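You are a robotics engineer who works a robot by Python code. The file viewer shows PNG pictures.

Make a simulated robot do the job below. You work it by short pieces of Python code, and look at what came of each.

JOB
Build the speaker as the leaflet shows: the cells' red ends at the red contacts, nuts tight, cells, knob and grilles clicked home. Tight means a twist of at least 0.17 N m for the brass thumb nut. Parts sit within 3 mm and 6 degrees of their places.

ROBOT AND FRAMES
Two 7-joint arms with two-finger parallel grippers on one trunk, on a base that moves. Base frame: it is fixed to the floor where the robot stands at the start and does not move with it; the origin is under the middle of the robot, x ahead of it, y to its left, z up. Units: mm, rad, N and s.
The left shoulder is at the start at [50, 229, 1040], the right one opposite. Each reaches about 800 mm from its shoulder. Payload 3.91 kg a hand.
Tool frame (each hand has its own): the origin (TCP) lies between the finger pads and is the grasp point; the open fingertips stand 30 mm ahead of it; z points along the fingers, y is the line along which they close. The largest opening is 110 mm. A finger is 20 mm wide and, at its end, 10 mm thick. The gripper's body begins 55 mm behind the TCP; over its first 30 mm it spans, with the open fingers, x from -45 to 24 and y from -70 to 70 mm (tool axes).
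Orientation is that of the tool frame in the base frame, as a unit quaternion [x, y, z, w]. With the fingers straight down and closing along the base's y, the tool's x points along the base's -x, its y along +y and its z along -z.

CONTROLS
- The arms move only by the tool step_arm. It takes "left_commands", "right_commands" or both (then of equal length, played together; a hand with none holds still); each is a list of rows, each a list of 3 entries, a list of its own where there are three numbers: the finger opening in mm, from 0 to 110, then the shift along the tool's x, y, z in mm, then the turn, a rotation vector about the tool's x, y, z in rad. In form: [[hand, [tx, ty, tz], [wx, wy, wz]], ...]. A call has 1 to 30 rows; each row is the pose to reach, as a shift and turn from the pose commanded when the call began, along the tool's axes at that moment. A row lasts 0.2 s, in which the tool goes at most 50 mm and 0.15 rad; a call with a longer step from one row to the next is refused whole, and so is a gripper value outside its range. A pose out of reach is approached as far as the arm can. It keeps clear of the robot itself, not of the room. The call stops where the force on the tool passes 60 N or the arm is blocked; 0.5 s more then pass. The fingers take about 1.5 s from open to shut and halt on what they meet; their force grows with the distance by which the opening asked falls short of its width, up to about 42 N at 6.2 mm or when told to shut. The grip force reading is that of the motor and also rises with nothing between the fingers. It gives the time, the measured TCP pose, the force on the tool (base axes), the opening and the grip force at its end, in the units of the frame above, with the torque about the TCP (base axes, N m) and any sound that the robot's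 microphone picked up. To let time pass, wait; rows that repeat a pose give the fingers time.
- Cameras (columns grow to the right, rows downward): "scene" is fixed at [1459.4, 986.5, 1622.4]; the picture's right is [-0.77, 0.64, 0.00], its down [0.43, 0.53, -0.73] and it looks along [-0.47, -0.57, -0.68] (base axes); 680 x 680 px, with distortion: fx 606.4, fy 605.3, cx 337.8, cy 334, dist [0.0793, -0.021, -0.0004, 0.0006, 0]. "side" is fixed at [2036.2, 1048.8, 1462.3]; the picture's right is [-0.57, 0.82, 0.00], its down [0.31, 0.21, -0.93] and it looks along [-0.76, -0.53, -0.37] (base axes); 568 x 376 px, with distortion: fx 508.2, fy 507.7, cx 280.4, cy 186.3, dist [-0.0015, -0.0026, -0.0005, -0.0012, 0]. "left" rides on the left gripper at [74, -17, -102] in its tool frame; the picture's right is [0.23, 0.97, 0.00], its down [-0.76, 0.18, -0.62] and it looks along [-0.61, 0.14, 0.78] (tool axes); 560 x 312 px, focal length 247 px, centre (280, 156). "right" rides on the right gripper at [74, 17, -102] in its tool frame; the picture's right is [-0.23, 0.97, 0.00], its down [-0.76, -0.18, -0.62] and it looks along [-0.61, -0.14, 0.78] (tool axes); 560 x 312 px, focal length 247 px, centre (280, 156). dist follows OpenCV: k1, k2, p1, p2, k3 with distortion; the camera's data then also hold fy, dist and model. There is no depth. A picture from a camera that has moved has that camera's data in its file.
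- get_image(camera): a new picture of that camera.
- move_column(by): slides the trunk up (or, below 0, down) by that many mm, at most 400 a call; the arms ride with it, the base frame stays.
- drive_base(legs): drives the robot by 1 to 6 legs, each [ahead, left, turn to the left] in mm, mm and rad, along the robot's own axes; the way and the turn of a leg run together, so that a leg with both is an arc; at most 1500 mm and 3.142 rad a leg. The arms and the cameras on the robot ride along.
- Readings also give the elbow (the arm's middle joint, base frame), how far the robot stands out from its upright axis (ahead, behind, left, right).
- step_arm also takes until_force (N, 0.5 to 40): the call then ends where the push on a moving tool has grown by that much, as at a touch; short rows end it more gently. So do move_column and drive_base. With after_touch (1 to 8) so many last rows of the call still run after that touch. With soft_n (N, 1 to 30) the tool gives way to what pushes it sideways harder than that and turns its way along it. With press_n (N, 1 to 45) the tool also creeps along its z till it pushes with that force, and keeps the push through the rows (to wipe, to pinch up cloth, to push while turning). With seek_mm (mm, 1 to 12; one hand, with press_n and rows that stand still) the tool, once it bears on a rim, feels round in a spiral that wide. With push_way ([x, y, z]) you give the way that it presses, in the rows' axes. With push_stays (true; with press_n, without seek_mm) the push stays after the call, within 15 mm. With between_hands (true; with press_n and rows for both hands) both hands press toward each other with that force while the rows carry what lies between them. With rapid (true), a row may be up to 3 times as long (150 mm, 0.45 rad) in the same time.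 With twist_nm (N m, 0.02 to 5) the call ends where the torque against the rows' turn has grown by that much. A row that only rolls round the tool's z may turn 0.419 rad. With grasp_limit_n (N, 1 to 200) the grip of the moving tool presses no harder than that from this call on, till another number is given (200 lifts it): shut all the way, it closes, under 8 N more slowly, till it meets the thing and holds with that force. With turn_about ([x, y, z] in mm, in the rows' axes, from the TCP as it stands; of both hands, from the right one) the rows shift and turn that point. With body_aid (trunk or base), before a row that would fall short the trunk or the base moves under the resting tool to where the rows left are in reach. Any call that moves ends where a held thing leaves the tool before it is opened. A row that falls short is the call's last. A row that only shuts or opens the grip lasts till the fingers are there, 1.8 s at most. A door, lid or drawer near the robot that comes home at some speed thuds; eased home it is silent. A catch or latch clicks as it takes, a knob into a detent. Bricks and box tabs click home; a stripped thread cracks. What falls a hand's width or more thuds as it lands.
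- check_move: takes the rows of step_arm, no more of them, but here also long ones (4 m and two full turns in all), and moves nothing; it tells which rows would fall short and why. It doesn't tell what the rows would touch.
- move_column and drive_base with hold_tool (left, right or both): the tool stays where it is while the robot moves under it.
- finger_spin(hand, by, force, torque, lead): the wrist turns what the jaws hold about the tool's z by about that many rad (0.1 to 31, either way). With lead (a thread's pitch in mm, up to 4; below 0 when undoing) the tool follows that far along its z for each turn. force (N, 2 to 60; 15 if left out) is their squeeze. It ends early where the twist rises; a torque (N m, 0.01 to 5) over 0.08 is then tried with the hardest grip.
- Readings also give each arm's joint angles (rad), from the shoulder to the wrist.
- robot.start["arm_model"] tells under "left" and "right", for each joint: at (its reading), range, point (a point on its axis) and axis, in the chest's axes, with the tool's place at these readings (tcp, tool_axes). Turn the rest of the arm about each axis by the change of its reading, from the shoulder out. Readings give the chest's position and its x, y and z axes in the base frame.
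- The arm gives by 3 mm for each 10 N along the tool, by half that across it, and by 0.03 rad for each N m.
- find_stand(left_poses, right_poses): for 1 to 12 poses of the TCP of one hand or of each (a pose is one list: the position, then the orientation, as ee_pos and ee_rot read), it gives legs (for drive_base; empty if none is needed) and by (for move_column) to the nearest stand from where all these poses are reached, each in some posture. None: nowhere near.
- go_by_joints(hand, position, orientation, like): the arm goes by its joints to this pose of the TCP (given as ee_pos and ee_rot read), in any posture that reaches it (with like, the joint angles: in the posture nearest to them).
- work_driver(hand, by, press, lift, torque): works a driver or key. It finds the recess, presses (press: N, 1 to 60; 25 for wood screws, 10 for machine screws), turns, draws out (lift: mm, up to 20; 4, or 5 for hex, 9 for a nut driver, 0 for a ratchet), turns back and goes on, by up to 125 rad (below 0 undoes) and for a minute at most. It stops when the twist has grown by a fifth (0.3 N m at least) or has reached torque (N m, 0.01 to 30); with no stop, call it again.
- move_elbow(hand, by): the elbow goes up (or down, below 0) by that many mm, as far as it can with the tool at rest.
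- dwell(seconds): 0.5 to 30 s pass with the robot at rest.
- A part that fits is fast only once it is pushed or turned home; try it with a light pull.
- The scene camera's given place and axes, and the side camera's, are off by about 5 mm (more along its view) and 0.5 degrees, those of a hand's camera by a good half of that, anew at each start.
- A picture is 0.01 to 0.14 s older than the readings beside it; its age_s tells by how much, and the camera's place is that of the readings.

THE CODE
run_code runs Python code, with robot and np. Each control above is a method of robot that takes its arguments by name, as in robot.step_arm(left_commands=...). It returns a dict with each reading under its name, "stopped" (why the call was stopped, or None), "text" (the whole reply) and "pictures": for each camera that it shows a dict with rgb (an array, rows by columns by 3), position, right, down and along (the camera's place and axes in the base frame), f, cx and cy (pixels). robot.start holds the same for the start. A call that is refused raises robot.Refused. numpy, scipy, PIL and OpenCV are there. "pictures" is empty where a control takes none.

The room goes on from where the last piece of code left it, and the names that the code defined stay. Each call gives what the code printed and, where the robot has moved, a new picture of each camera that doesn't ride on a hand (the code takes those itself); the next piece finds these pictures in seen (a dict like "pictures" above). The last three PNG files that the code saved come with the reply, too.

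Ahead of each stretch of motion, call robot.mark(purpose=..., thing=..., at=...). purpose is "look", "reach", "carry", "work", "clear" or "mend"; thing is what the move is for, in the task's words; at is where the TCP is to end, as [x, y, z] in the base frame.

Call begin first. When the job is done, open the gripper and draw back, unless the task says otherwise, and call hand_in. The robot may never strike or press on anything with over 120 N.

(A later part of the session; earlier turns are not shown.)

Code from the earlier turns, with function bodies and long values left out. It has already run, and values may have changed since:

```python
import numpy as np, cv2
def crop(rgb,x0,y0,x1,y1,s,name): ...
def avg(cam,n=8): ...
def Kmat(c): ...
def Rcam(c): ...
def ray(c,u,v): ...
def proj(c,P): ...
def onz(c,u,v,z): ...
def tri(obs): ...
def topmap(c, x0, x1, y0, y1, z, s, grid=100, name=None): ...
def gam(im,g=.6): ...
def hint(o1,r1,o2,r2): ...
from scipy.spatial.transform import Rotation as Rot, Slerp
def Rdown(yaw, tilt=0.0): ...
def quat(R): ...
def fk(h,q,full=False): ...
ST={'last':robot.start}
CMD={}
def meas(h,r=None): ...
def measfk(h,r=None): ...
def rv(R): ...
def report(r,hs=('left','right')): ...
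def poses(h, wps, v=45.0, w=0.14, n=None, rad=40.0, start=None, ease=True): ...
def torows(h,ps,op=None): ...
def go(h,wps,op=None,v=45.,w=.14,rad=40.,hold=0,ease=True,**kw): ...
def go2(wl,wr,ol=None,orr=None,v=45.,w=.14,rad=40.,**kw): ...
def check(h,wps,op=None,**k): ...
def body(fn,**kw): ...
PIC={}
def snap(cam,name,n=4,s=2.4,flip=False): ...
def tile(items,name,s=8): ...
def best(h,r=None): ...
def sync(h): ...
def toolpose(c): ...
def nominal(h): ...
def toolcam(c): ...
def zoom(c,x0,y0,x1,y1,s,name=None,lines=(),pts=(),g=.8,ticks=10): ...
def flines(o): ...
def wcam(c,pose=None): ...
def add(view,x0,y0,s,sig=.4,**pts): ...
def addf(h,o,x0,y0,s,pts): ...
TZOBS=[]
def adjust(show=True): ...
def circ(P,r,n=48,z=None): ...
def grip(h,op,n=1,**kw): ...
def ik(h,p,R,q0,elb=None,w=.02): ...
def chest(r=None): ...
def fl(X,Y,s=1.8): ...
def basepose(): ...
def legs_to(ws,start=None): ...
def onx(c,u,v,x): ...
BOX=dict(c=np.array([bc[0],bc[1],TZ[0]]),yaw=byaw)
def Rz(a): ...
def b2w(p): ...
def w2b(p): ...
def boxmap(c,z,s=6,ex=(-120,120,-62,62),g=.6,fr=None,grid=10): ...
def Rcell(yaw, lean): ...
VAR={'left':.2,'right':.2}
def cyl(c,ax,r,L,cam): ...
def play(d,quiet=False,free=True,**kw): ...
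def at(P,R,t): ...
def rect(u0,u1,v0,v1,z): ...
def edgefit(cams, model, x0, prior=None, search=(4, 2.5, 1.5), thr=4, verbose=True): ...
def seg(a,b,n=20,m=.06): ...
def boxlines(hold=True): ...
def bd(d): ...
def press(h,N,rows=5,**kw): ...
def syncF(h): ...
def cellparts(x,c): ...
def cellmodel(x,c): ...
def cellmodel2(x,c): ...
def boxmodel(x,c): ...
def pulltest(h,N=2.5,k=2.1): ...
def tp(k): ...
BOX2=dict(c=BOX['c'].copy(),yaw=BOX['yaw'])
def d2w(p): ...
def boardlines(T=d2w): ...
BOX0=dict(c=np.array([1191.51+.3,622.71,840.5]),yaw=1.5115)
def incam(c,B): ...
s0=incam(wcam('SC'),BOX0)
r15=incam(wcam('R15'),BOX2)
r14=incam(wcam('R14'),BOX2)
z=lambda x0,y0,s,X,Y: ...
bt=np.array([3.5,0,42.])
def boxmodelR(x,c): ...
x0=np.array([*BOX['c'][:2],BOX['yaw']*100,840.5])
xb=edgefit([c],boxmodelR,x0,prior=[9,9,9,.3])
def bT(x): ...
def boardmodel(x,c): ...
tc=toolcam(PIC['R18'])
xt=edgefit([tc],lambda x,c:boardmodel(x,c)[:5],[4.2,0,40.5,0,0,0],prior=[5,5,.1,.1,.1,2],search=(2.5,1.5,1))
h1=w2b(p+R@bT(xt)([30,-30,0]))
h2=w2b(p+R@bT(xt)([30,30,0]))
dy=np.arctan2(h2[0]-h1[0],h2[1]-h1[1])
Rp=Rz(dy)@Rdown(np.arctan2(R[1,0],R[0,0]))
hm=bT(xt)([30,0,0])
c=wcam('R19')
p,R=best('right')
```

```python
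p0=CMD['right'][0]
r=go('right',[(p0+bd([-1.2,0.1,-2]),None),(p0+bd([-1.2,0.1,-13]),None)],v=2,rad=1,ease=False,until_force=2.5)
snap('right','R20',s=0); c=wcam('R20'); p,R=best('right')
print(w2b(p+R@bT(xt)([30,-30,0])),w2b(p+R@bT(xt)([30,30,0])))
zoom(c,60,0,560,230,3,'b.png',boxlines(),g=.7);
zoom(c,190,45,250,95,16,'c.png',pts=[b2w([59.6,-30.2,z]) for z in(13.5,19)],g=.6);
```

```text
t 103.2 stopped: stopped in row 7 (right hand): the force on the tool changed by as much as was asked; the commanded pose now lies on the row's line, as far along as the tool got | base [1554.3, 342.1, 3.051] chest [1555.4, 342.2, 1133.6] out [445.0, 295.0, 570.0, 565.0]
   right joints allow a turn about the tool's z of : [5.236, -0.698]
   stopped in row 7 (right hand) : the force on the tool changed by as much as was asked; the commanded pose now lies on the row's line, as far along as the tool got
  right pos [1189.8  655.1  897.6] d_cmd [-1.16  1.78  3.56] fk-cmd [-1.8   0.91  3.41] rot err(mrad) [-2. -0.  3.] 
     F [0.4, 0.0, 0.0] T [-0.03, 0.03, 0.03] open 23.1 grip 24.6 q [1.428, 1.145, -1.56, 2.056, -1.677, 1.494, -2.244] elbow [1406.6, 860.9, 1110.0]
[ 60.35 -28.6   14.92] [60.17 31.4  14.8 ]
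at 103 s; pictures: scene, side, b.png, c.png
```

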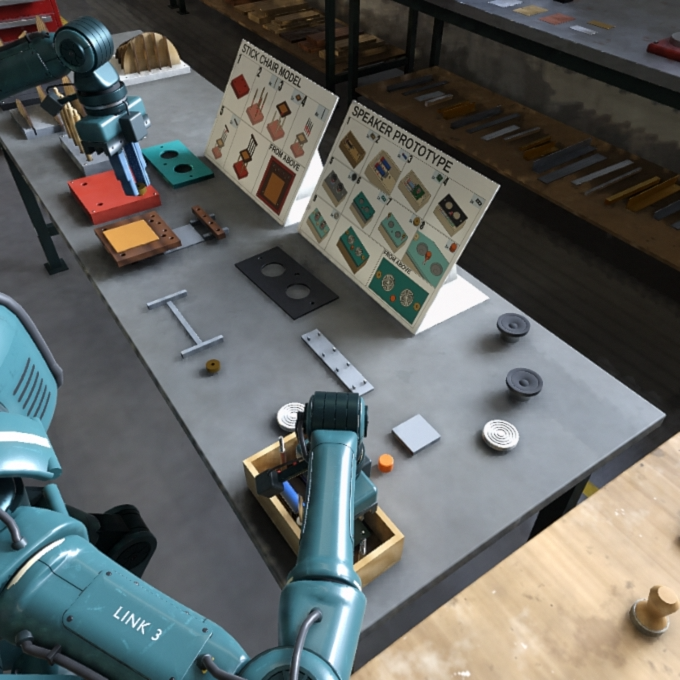

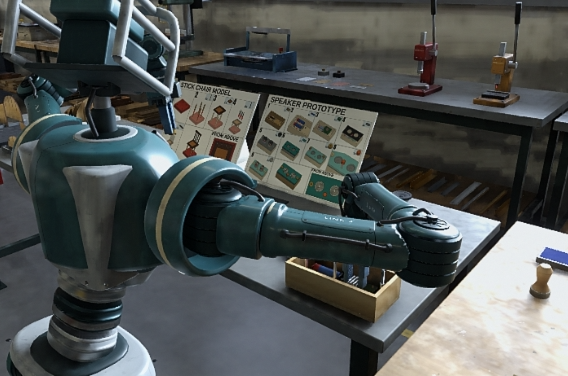

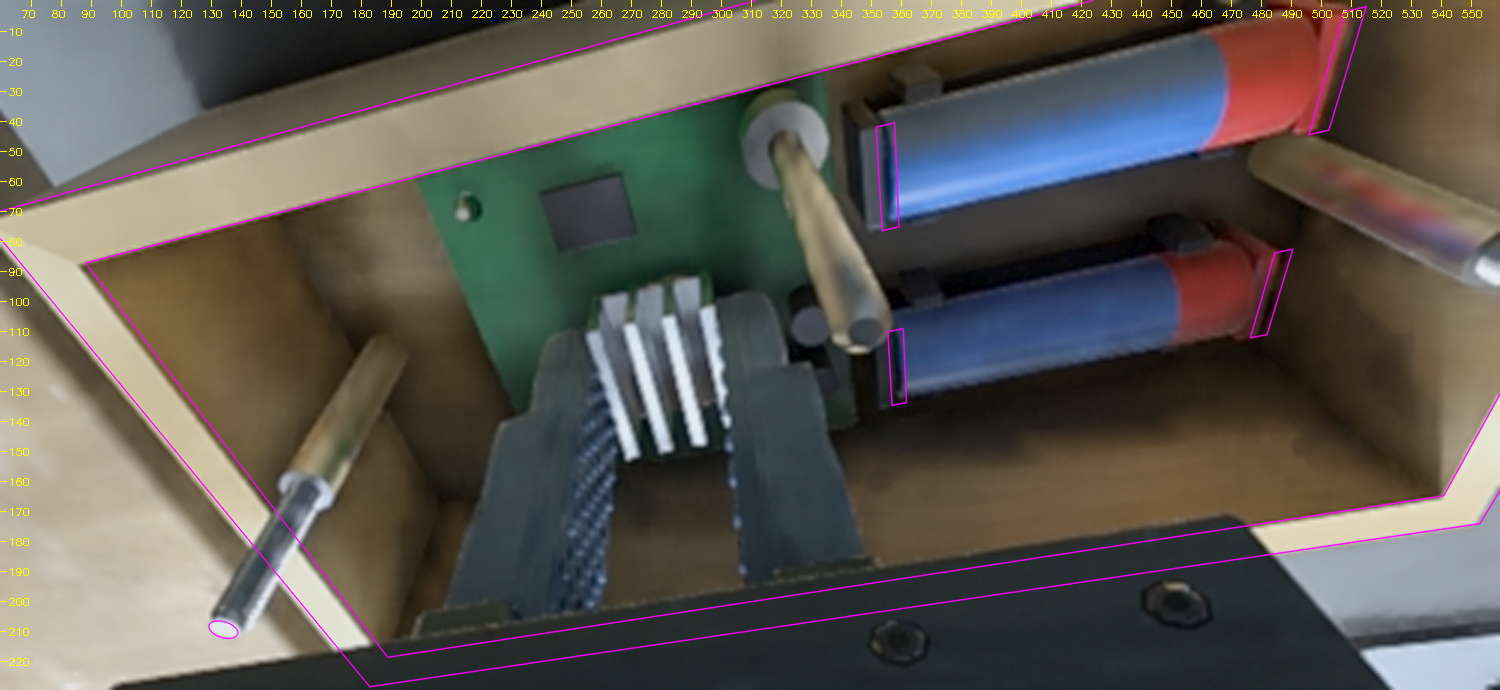

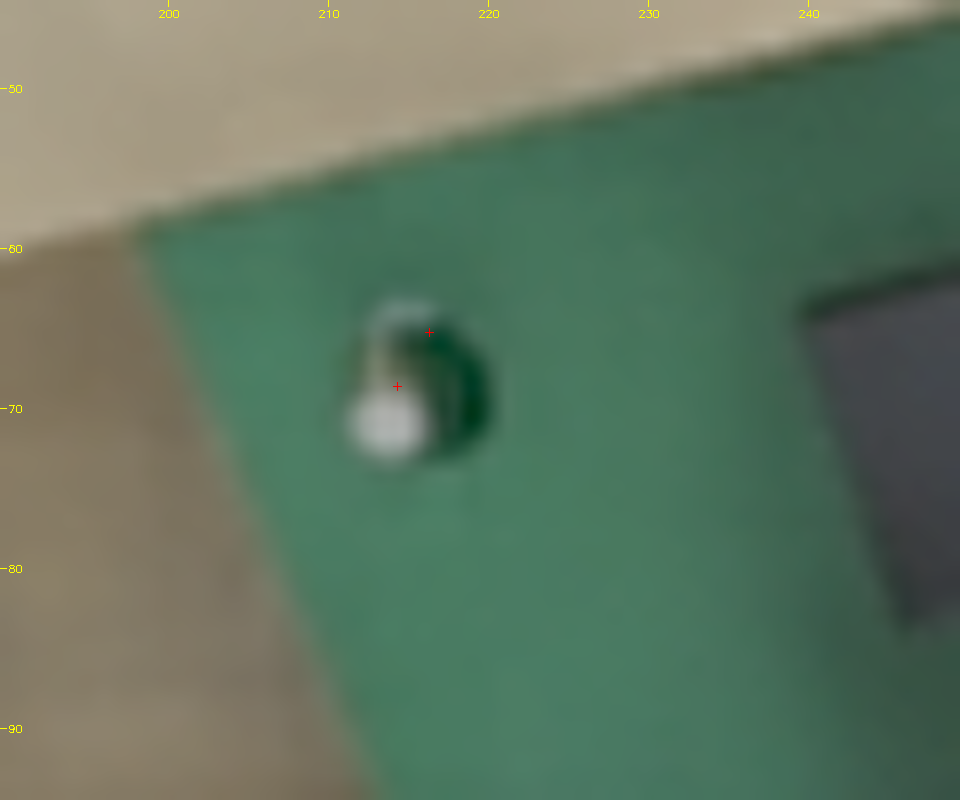

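```python
p,R=CMD['right']
robot.mark(purpose='clear',thing='circuit board',at=list(p+[0,0,115]))
grip('right',28)
go('right',[(p+[0,0,115],None)])
snap('right','R21',s=0); c=wcam('R21')
zoom(c,130,0,480,130,4.4,'a.png',g=.6);
print('hip cap',tri([(wcam('SC'),573.7,186.2),(wcam('SD'),389.6,157)]))
sc_=wcam('SC')
def ony(c,u,v,y):
    o,r=ray(c,u,v); return o+r*(y-o[1])/r[1]
hy=tri([(wcam('SC'),573.7,186.2),(wcam('SD'),389.6,157)])[0][1]
for X,Y in [(720,668),(685,690),(650,750),(610,825),(572,900),(545,985)]: print(ony(sc_,400+X/4,Y/4,hy))
print('table underside',onx(wcam('SD'),921/2.4,846/2.4,1294))
```

```text
t 103.7 stopped: None | base [1554.3, 342.1, 3.051] chest [1555.4, 342.1, 1133.6] out [445.0, 295.0, 570.0, 565.0]
   left_mean force : [-0.26, -0.12, -0.49]
   right_mean force : [0.2, -0.31, 0.39]
   right joints allow a turn about the tool's z of : [5.236, -0.698]
  right pos [1189.8  655.   897.5] d_cmd [ 0.32  0.33 -0.03] fk-cmd [-0.17 -1.3  -0.01] rot err(mrad) [-1.  0.  2.] 
     F [0.1, 0.1, -0.1] T [-0.03, 0.0, -0.01] open 28.1 grip 0.0 q [1.428, 1.145, -1.56, 2.058, -1.677, 1.492, -2.244] elbow [1406.6, 860.9, 1110.0]
t 105.1 stopped: None | base [1554.3, 342.1, 3.051] chest [1555.3, 342.1, 1133.6] out [445.0, 295.0, 570.0, 567.0]
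   right joints allow a turn about the tool's z of : [5.236, -0.698]
  right pos [1192.4  655.  1012. ] d_cmd [ 2.92  0.33 -0.53] fk-cmd [0.56 0.28 0.28] rot err(mrad) [-1.  0.  2.] 
     F [-0.3, 1.0, -0.8] T [0.01, 0.0, -0.02] open 28.1 grip 0.1 q [1.62, 1.136, -1.393, 2.044, -1.447, 1.758, -2.238] elbow [1404.7, 860.4, 1143.1]
hip cap (array([-100.8,  188.8,  698.9]), [3.5, 3.5])
[-95.56 188.8  764.03]
[-56.24 188.8  760.9 ]
[-32.99 188.8  722.5 ]
[ -8.32 188.8  671.29]
[ 14.46 188.8  617.31]
[ 18.46 188.8  543.61]
table underside [1294.    772.01  812.2 ]
at 105 s; pictures: scene, side, a.png
```

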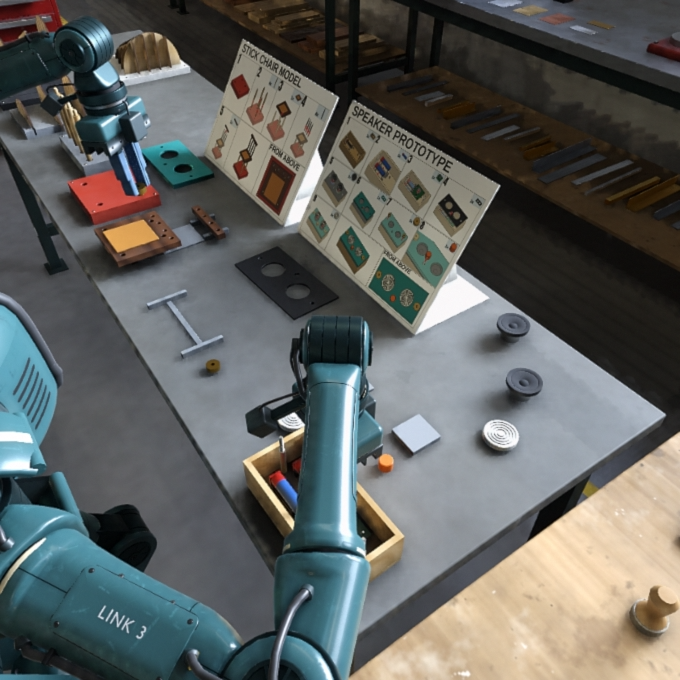

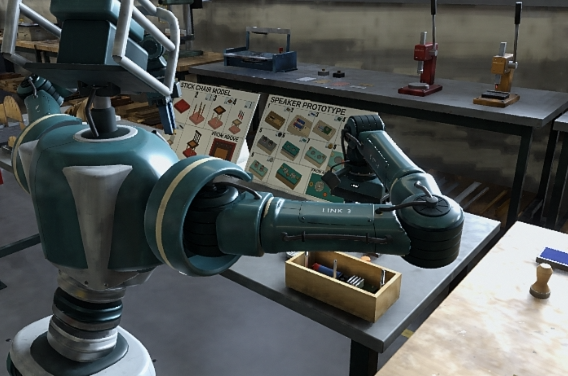

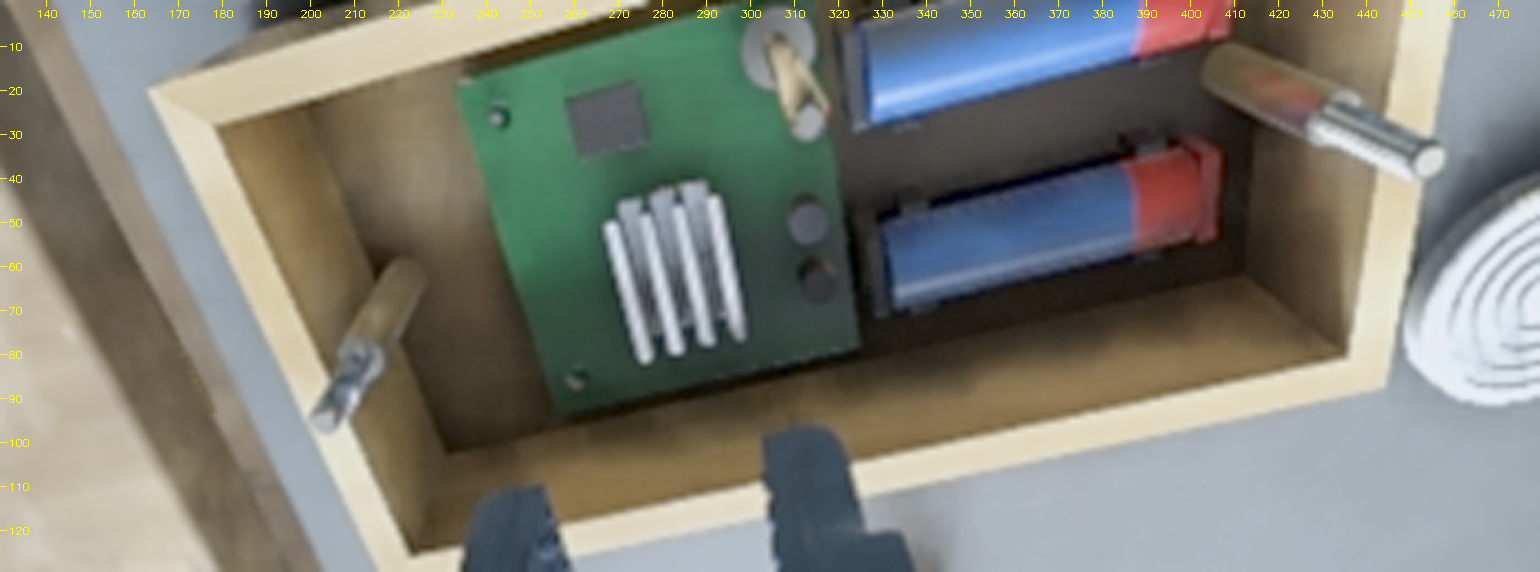

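```python
PL=dict(c=np.array([913.3,154.5,843.8]),yaw=np.radians(88.2))
def p2w(p,F=None):
    F=F or PL; return np.array(p,float)@Rz(F['yaw']).T+F['c']
robot.mark(purpose='reach',thing='black plate, by the web between its holes',at=list(p2w([0,0,27])))
def drive(*ws,**kw):
    r=body('drive_base',legs=legs_to(ws),**kw); VAR['left']=VAR['right']=1.; return r
drive((1450,290,3.4))
Rq=Rdown(PL['yaw']-np.pi/2)
check('right',[(p2w([0,0,125]),Rq),(p2w([0,0,27]),Rq)],op=76)
```

```text
t 106.9 stopped: None | base [1454.3, 292.1, -2.888] chest [1452.5, 290.0, 1133.5] out [445.0, 295.0, 570.0, 566.0]
  left pos [1150.   -97.2 1127.9] d_cmd [-0.23  0.78 -0.74] fk-cmd [ 0.23 -0.78  0.74] rot err(mrad) [ 0. -0. -2.] 
     F [0.5, -0.2, 0.1] T [0.02, 0.0, -0.03] open 23.7 grip 20.2 q [2.138, 1.168, -1.634, 1.909, 1.962, -1.803, -0.131] elbow [1416.1, -241.4, 1206.3]
  right pos [1003.   463.3 1011.4] d_cmd [-0.29  0.75 -0.01] fk-cmd [ 0.29 -0.75  0.01] rot err(mrad) [-1. -0. -0.] 
     F [1.0, 1.4, -0.1] T [-0.01, -0.02, 0.02] open 28.1 grip 0.2 q [1.618, 1.134, -1.395, 2.044, -1.449, 1.758, -2.238] elbow [1134.3, 725.7, 1144.0]
check 11 rows: every row is in reach
at 107 s; pictures: scene, side
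```

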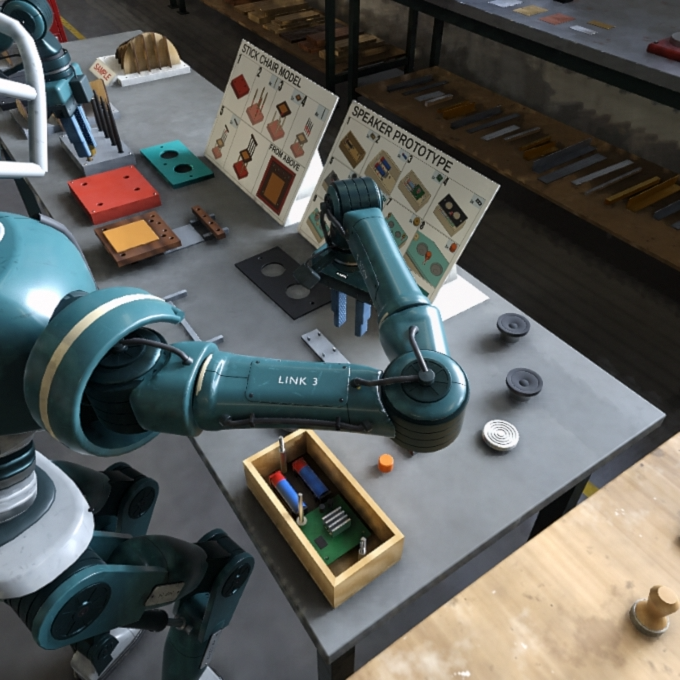

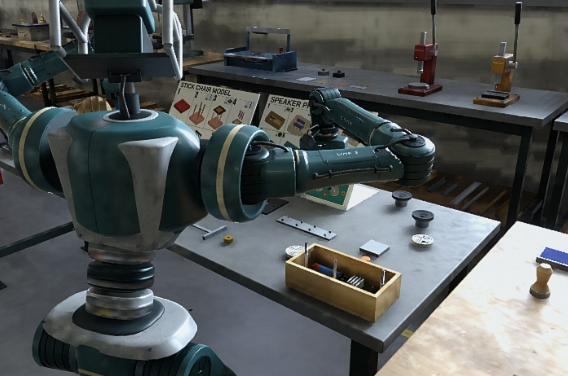

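```python
snap('scene','S4',s=0,n=8); snap('side','D4',s=0,n=8); snap('right','R22',s=0); snap('left','L10',s=0)
go('right',[(p2w([0,0,125]),Rq),(p2w([0,0,48]),Rq)],op=76,hold=1)
snap('right','R23',s=0); c=wcam('R23')
def platelines(T=p2w,rh=23.2,uh=46): return [T(l) for l in [rect(-110.3,110.3,-55.3,55.3,0),circ([uh,0,0],rh),circ([-uh,0,0],rh),circ([94.6,0,0],4),circ([-94.6,0,0],4),circ([0,30,0],4)]]
zoom(c,80,0,520,200,3.4,'a.png',platelines(),g=.5);
zoom(c,80,0,520,200,3.4,'b.png',g=.45);
zoom(PIC['R22'],0,0,560,312,2.6,'c.png',ticks=0);
```

```text
t 109.6 stopped: None | base [1454.0, 291.9, -2.888] chest [1450.8, 291.0, 1129.5] out [605.0, 295.0, 569.0, 295.0]
   right joints allow a turn about the tool's z of : [4.887, -1.047]
  right pos [911.9 153.4 893.9] d_cmd [-1.4 -1.1  2.1] fk-cmd [-2.46 -0.77  1.24] rot err(mrad) [-6.  0.  1.] 
     F [0.5, 0.2, 0.0] T [0.03, -0.02, 0.01] open 75.5 grip 0.0 q [1.477, 0.068, -1.566, 0.986, -1.646, 1.511, -1.937] elbow [1046.4, 426.3, 1100.5]
at 110 s; pictures: scene, side, a.png, b.png, c.png
```

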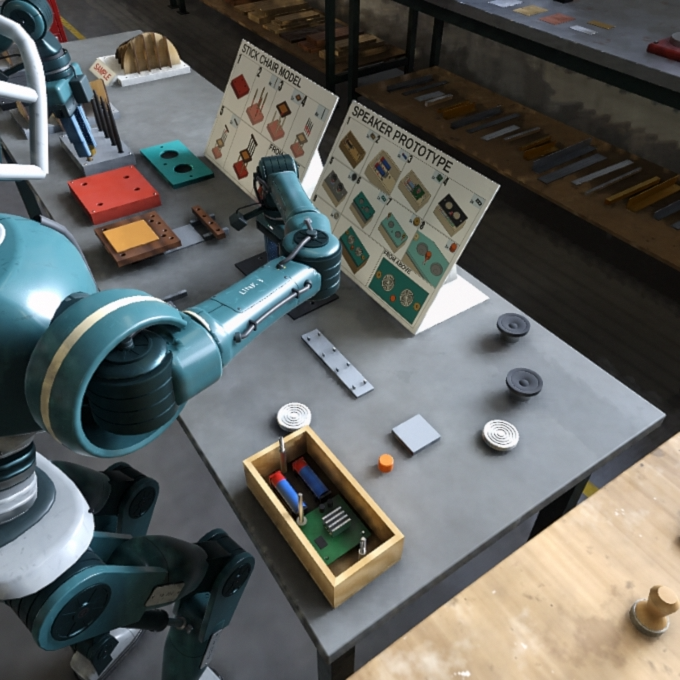

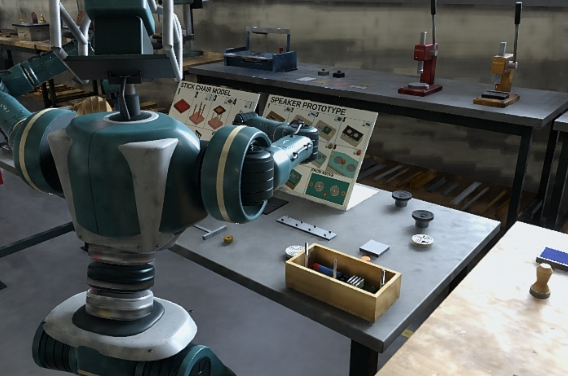

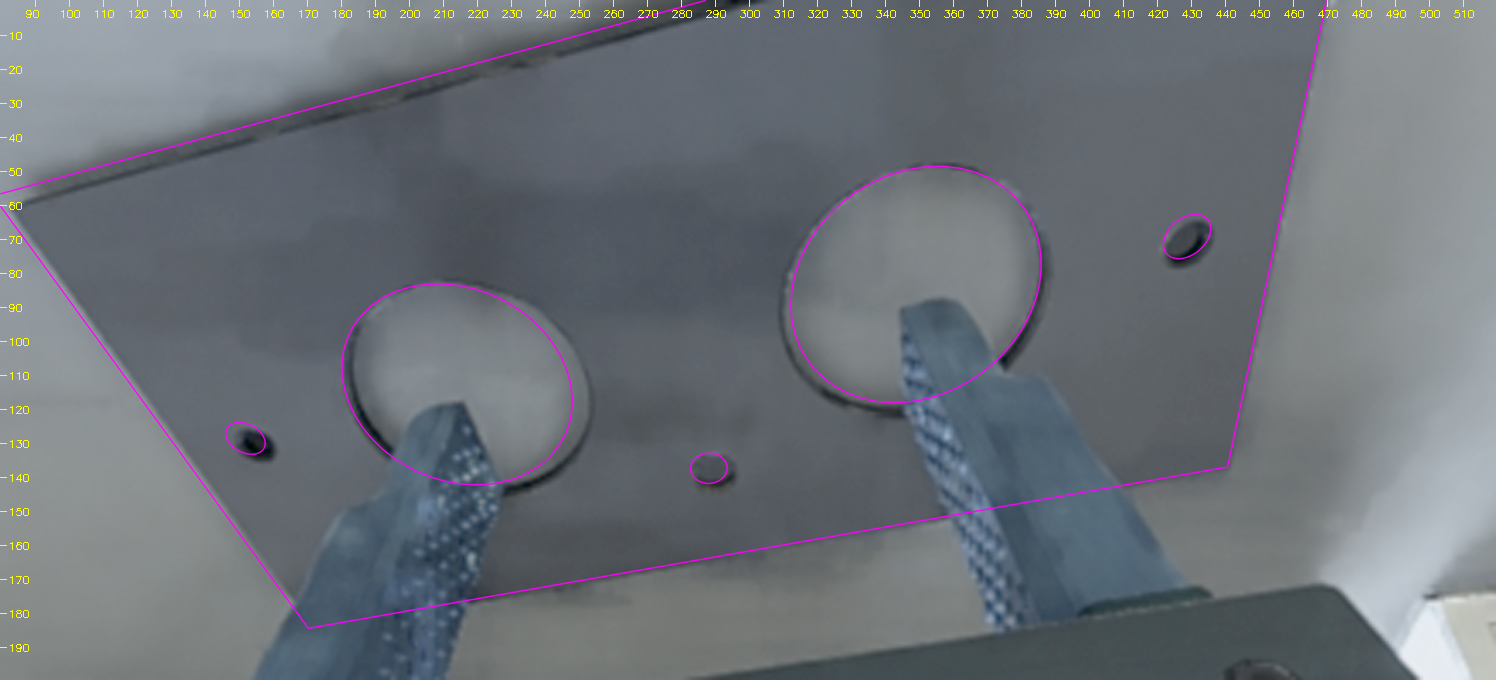

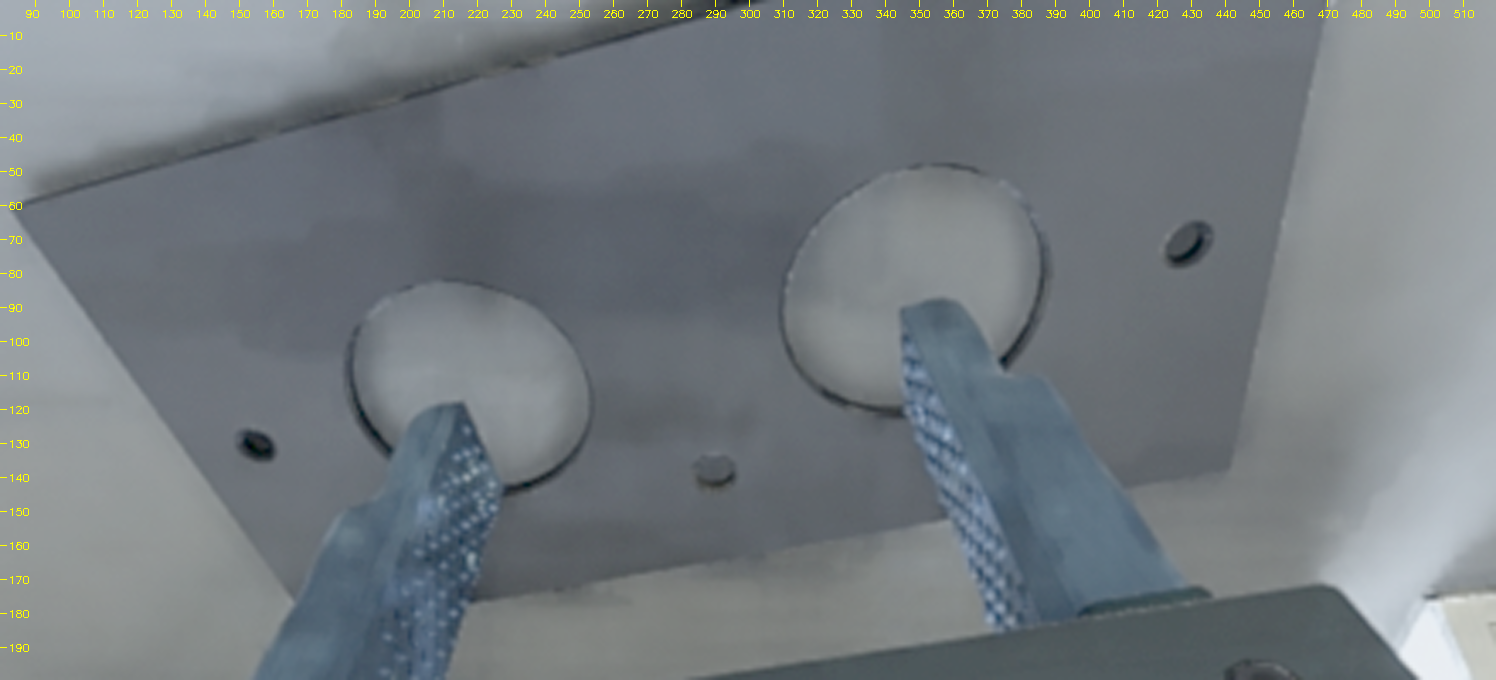

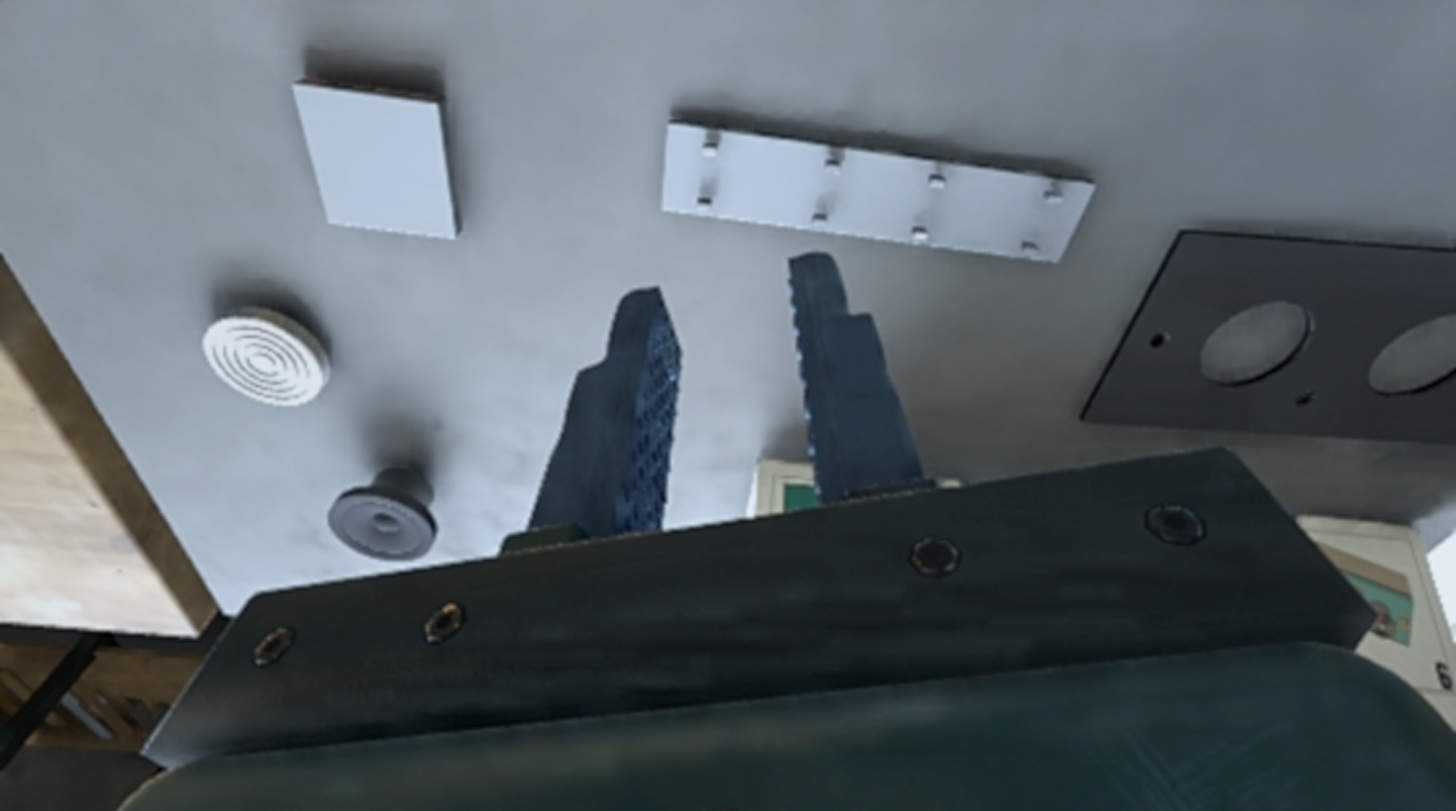

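```python
def arc(P,r,a0,a1,n=24):
    a=np.radians(np.linspace(a0,a1,n)); return np.stack([P[0]+r*np.cos(a),P[1]+r*np.sin(a),np.full(n,float(P[2]))],1)
def platemodel(x,c):
    T=lambda P:np.array(P,float)@Rz(x[3]/100).T+x[:3]; uh,rh,us,rs=x[4:8]
    return [T(l) for l in [arc([uh,0,0],rh,110,400),arc([-uh,0,0],rh,170,440),circ([us,0,0],rs,12),circ([-us,0,0],rs,12),circ([0,30,0],rs,12),seg([110,-55,0],[110,40,0]),seg([-110,-30,0],[-110,55,0]),seg([-30,55,0],[55,55,0])]]
xp=edgefit([c],platemodel,[912.3,153.5,843.6,PL['yaw']*100,45,24.5,94,4.2],prior=[9,9,.3,9,2,2,2,2],thr=2,search=(2.5,1.5,1))
PL=dict(c=xp[:3].copy(),yaw=xp[3]/100); Rq=Rdown(PL['yaw']-np.pi/2)
zoom(c,80,0,520,200,3.4,'a.png',platemodel(xp,c),g=.5);
ps=[(np.array([*PL['c'][:2],z]),Rq) for z in(886,881,876.5,873.5,871.5,870,868.5,867)]
r=play({'right':(ps,62)},until_force=2.5)
p,R=best('right'); print('tip z',(p+R[:,2]*30)[2],'plate in tool',R.T@(PL['c']-p))
```

```text
edgefit [911.53 153.71 843.73 154.25  44.94  24.52  94.41   4.21] n [126] med 0.14
t 111.8 stopped: stopped in row 8 (right hand): the force on the tool changed by as much as was asked; the commanded pose now lies on the row's line, as far along as the tool got | base [1453.9, 291.9, -2.888] chest [1450.8, 291.1, 1129.5] out [606.0, 295.0, 569.0, 295.0]
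   right joints allow a turn about the tool's z of : [4.887, -1.047]
   stopped in row 8 (right hand) : the force on the tool changed by as much as was asked; the commanded pose now lies on the row's line, as far along as the tool got
  right pos [911.1 154.1 869.9] d_cmd [-0.43  0.39  2.9 ] fk-cmd [-1.66 -0.74  2.29] rot err(mrad) [ 4.  2. -4.] 
     F [0.6, 0.1, 1.0] T [-0.04, -0.02, -0.02] open 63.8 grip 0.1 q [1.442, 0.047, -1.588, 0.946, -1.665, 1.48, -1.951] elbow [1052.6, 417.9, 1089.7]
tip z 839.5975352120004 plate in tool [ 1.08 -0.1  25.86]
at 112 s; pictures: scene, side, a.png
```

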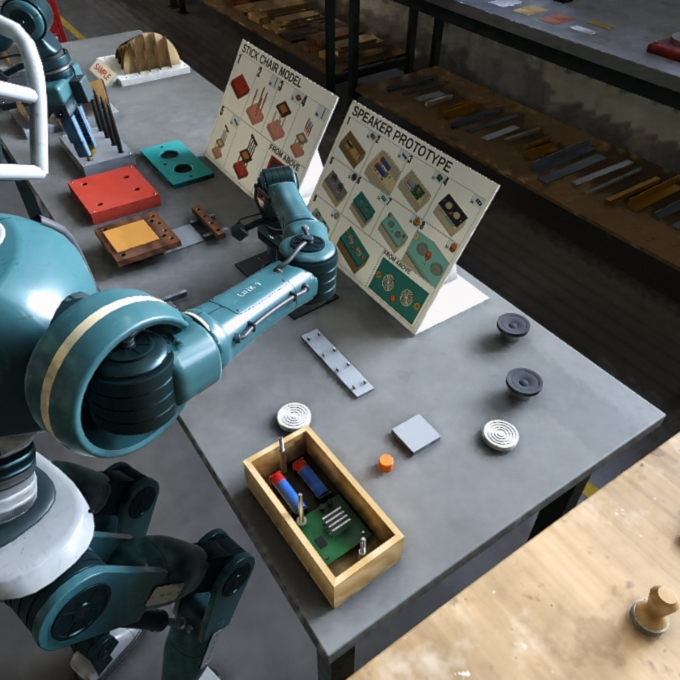

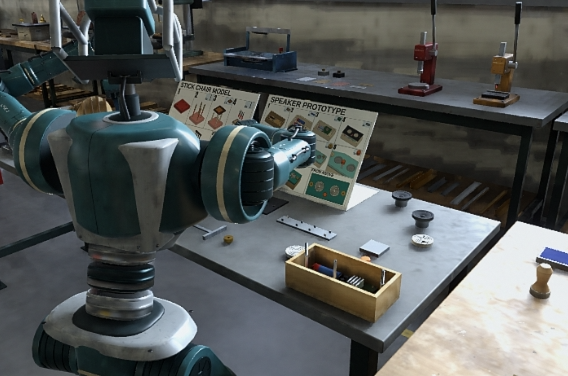

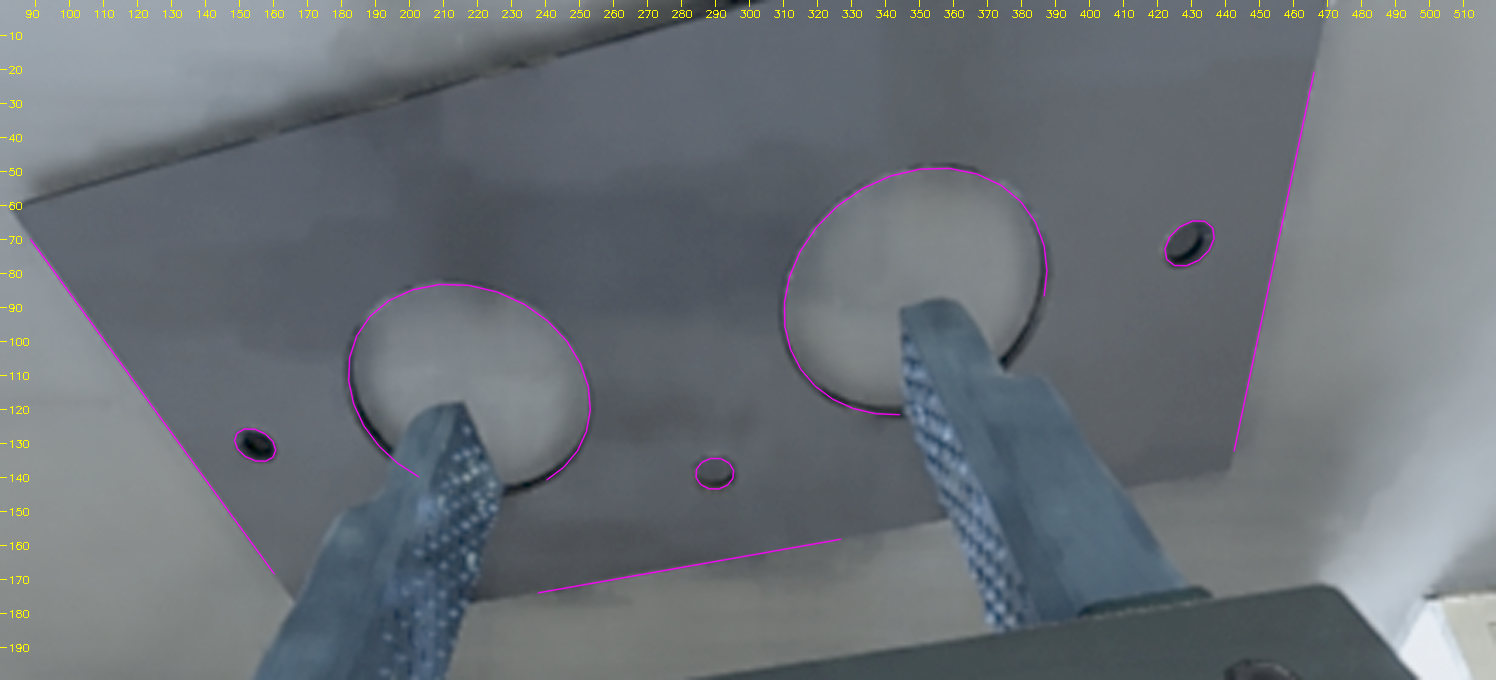

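```python
TZOBS.append((839.8,.5))
grip('right',0,grasp_limit_n=30)
snap('right','R24',s=0)
robot.mark(purpose='carry',thing='black plate onto the box',at=list(b2w([0,0,88])))
p,R=CMD['right']
if 40<ST['last']['right_opening']<50:
    go('right',[(p+[8,0,35],Rq)],v=14)
    snap('right','R25',s=0)
    zoom(PIC['R24'],40,0,560,210,2.9,'a.png',g=.5); zoom(PIC['R25'],40,0,560,210,2.9,'b.png',g=.5)
```

```text
t 113.0 stopped: None | base [1453.9, 291.9, -2.888] chest [1450.7, 291.0, 1129.5] out [606.0, 295.0, 569.0, 295.0]
   left_mean force : [-0.16, 0.0, -0.27]
   right_mean force : [0.0, 0.0, 0.06]
   right joints allow a turn about the tool's z of : [4.887, -1.047]
  right pos [911.6 154.5 869.9] d_cmd [1.11 0.96 0.3 ] fk-cmd [-0.58  0.73 -0.35] rot err(mrad) [-0.  0.  0.] 
     F [0.1, 0.9, 0.3] T [0.01, 0.05, 0.03] open 40.3 grip 27.1 q [1.442, 0.051, -1.588, 0.951, -1.665, 1.482, -1.95] elbow [1046.5, 415.1, 1090.8]
t 114.3 stopped: None | base [1453.9, 291.9, -2.888] chest [1450.7, 291.0, 1129.5] out [598.0, 295.0, 569.0, 296.0]
   right joints allow a turn about the tool's z of : [4.887, -1.047]
  right pos [919.6 154.8 906.4] d_cmd [1.11 1.26 1.8 ] fk-cmd [-0.59  1.08  0.16] rot err(mrad) [-0. -4.  4.] 
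     F [0.1, -0.9, -1.3] T [-0.01, -0.02, -0.06] open 40.3 grip 27.3 q [1.496, 0.08, -1.56, 1.028, -1.634, 1.538, -1.916] elbow [1046.5, 426.1, 1105.3]
at 114 s; pictures: scene, side, a.png, b.png
```

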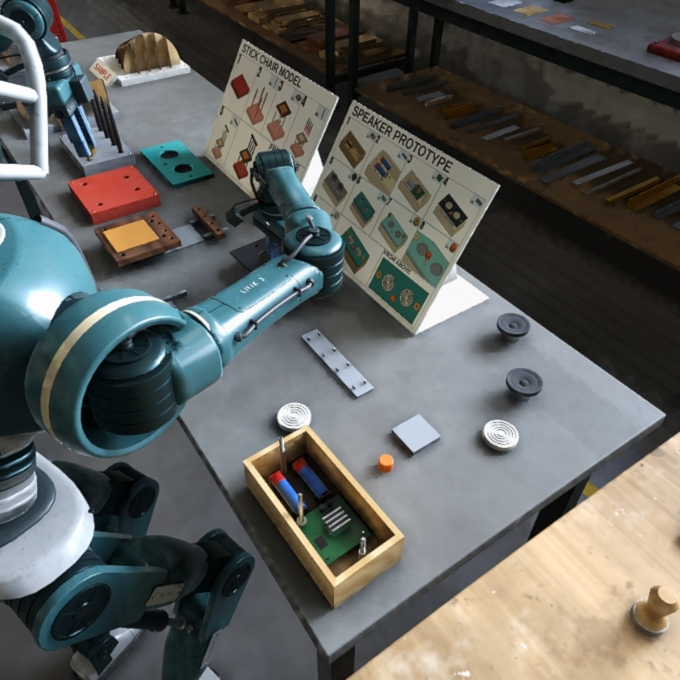

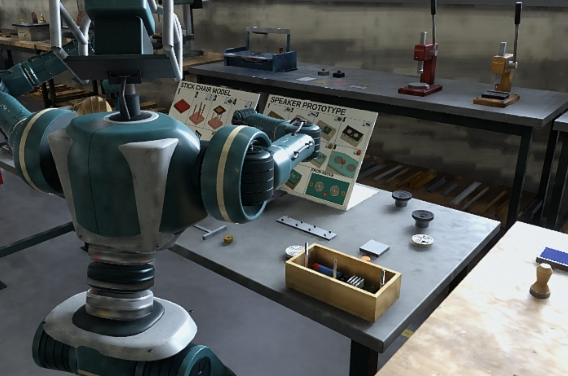

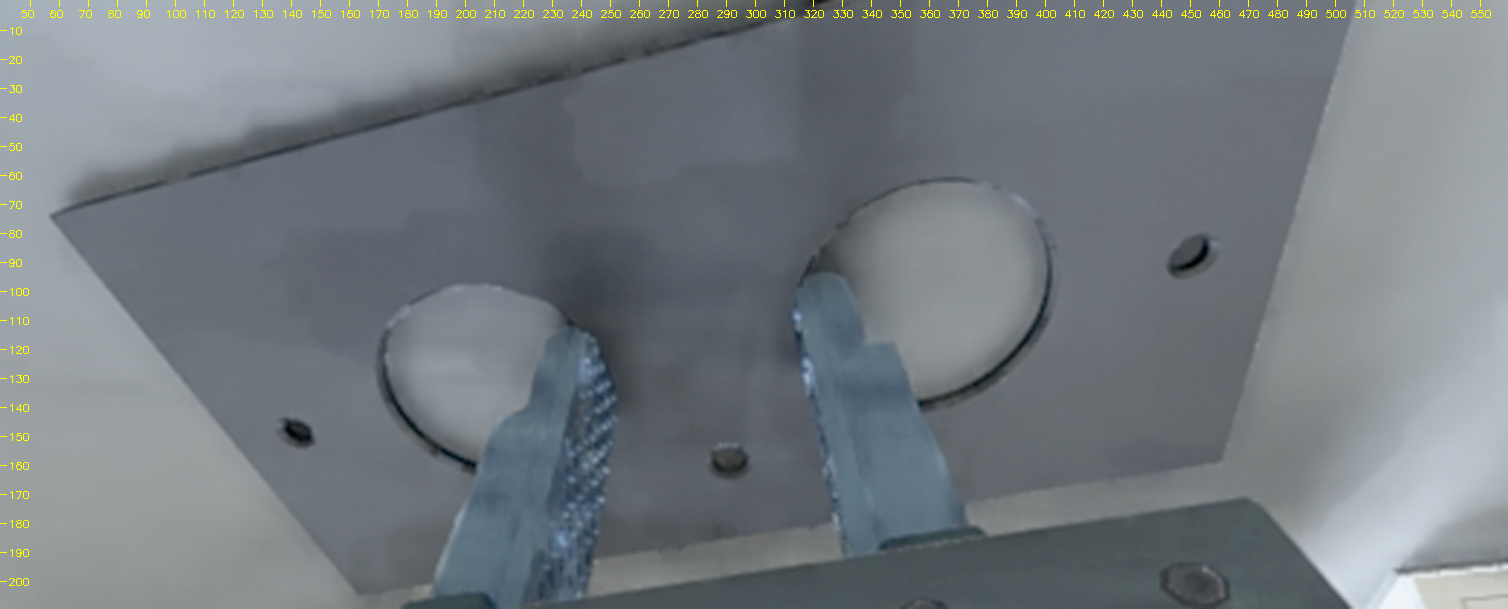

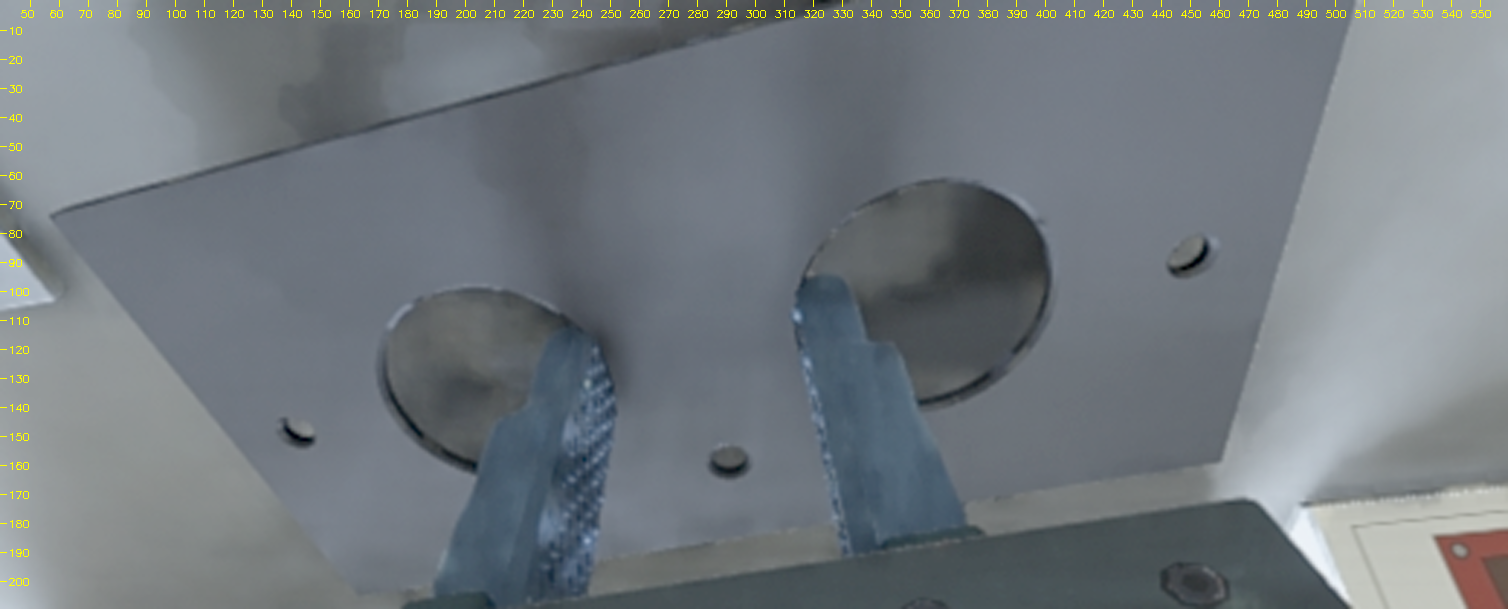

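```python
def prepose(P,R,stand):
    # pose now that becomes (P,R) once the base is at stand
    b=basepose(); Q=Rz(b[2]-stand[2]); return Q@(np.array(P)-[stand[0],stand[1],0])+[b[0],b[1],0],Q@R
W=(1515,340,2.96); BOX['c'][2]=840.3
Rp=Rdown(BOX['yaw']+np.pi/2)
P1,R1=prepose(b2w([0,0,152]),Rp,W); p,R=CMD['right']; print(P1,rv(R1@R.T))
wp=[(p+[30,30,55],Rz(-.45)@R),(P1,R1)]
r=check('right',wp)
assert 'every row' in r['text'] and rv(R1@R.T)[2]<0
go('right',wp)
drive(W)
snap('right','R26',s=0)
zoom(wcam('R26'),40,0,560,210,2.9,'a.png',boxlines(False),g=.5); zoom(PIC['S4'],235,415,410,610,7,'b.png');
```

```text
[1039.25  413.49  992.3 ] [ 0.    0.   -2.74]
check 22 rows: every row is in reach
t 119.1 stopped: None | base [1454.0, 291.9, -2.888] chest [1450.7, 291.2, 1130.0] out [469.0, 295.0, 569.0, 547.0]
   right joints allow a turn about the tool's z of : [1.92, -4.014]
  right pos [1040.8  414.   990.8] d_cmd [ 1.55  0.51 -1.5 ] fk-cmd [ 0.27  1.24 -2.44] rot err(mrad) [-4. -1. -1.] 
     F [-0.3, 0.1, -1.6] T [-0.03, -0.01, 0.01] open 40.3 grip 26.6 q [1.616, 1.035, -1.443, 2.168, -1.457, 1.693, 1.021] elbow [1110.5, 704.2, 1142.0]
t 121.1 stopped: None | base [1515.4, 338.8, 2.958] chest [1517.3, 338.6, 1130.6] out [469.0, 295.0, 569.0, 547.0]
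  left pos [1079.8  114.8 1129.7] d_cmd [ 0.47 -0.05  0.3 ] fk-cmd [-0.47  0.05 -0.3 ] rot err(mrad) [-0.  0. -1.] 
     F [0.8, 0.6, 0.1] T [0.04, 0.01, 0.0] open 23.7 grip 19.8 q [2.14, 1.164, -1.63, 1.904, 1.965, -1.808, -0.131] elbow [1260.9, -129.3, 1206.7]
  right pos [1198.2  625.2  990.7] d_cmd [ 0.49  0.36 -0.32] fk-cmd [-0.49 -0.36  0.32] rot err(mrad) [-0.  0. -0.] 
     F [0.6, 0.6, -2.6] T [-0.03, 0.0, -0.01] open 40.3 grip 27.4 q [1.618, 1.033, -1.442, 2.168, -1.456, 1.695, 1.021] elbow [1385.4, 857.2, 1143.6]
at 121 s; pictures: scene, side, a.png, b.png
```

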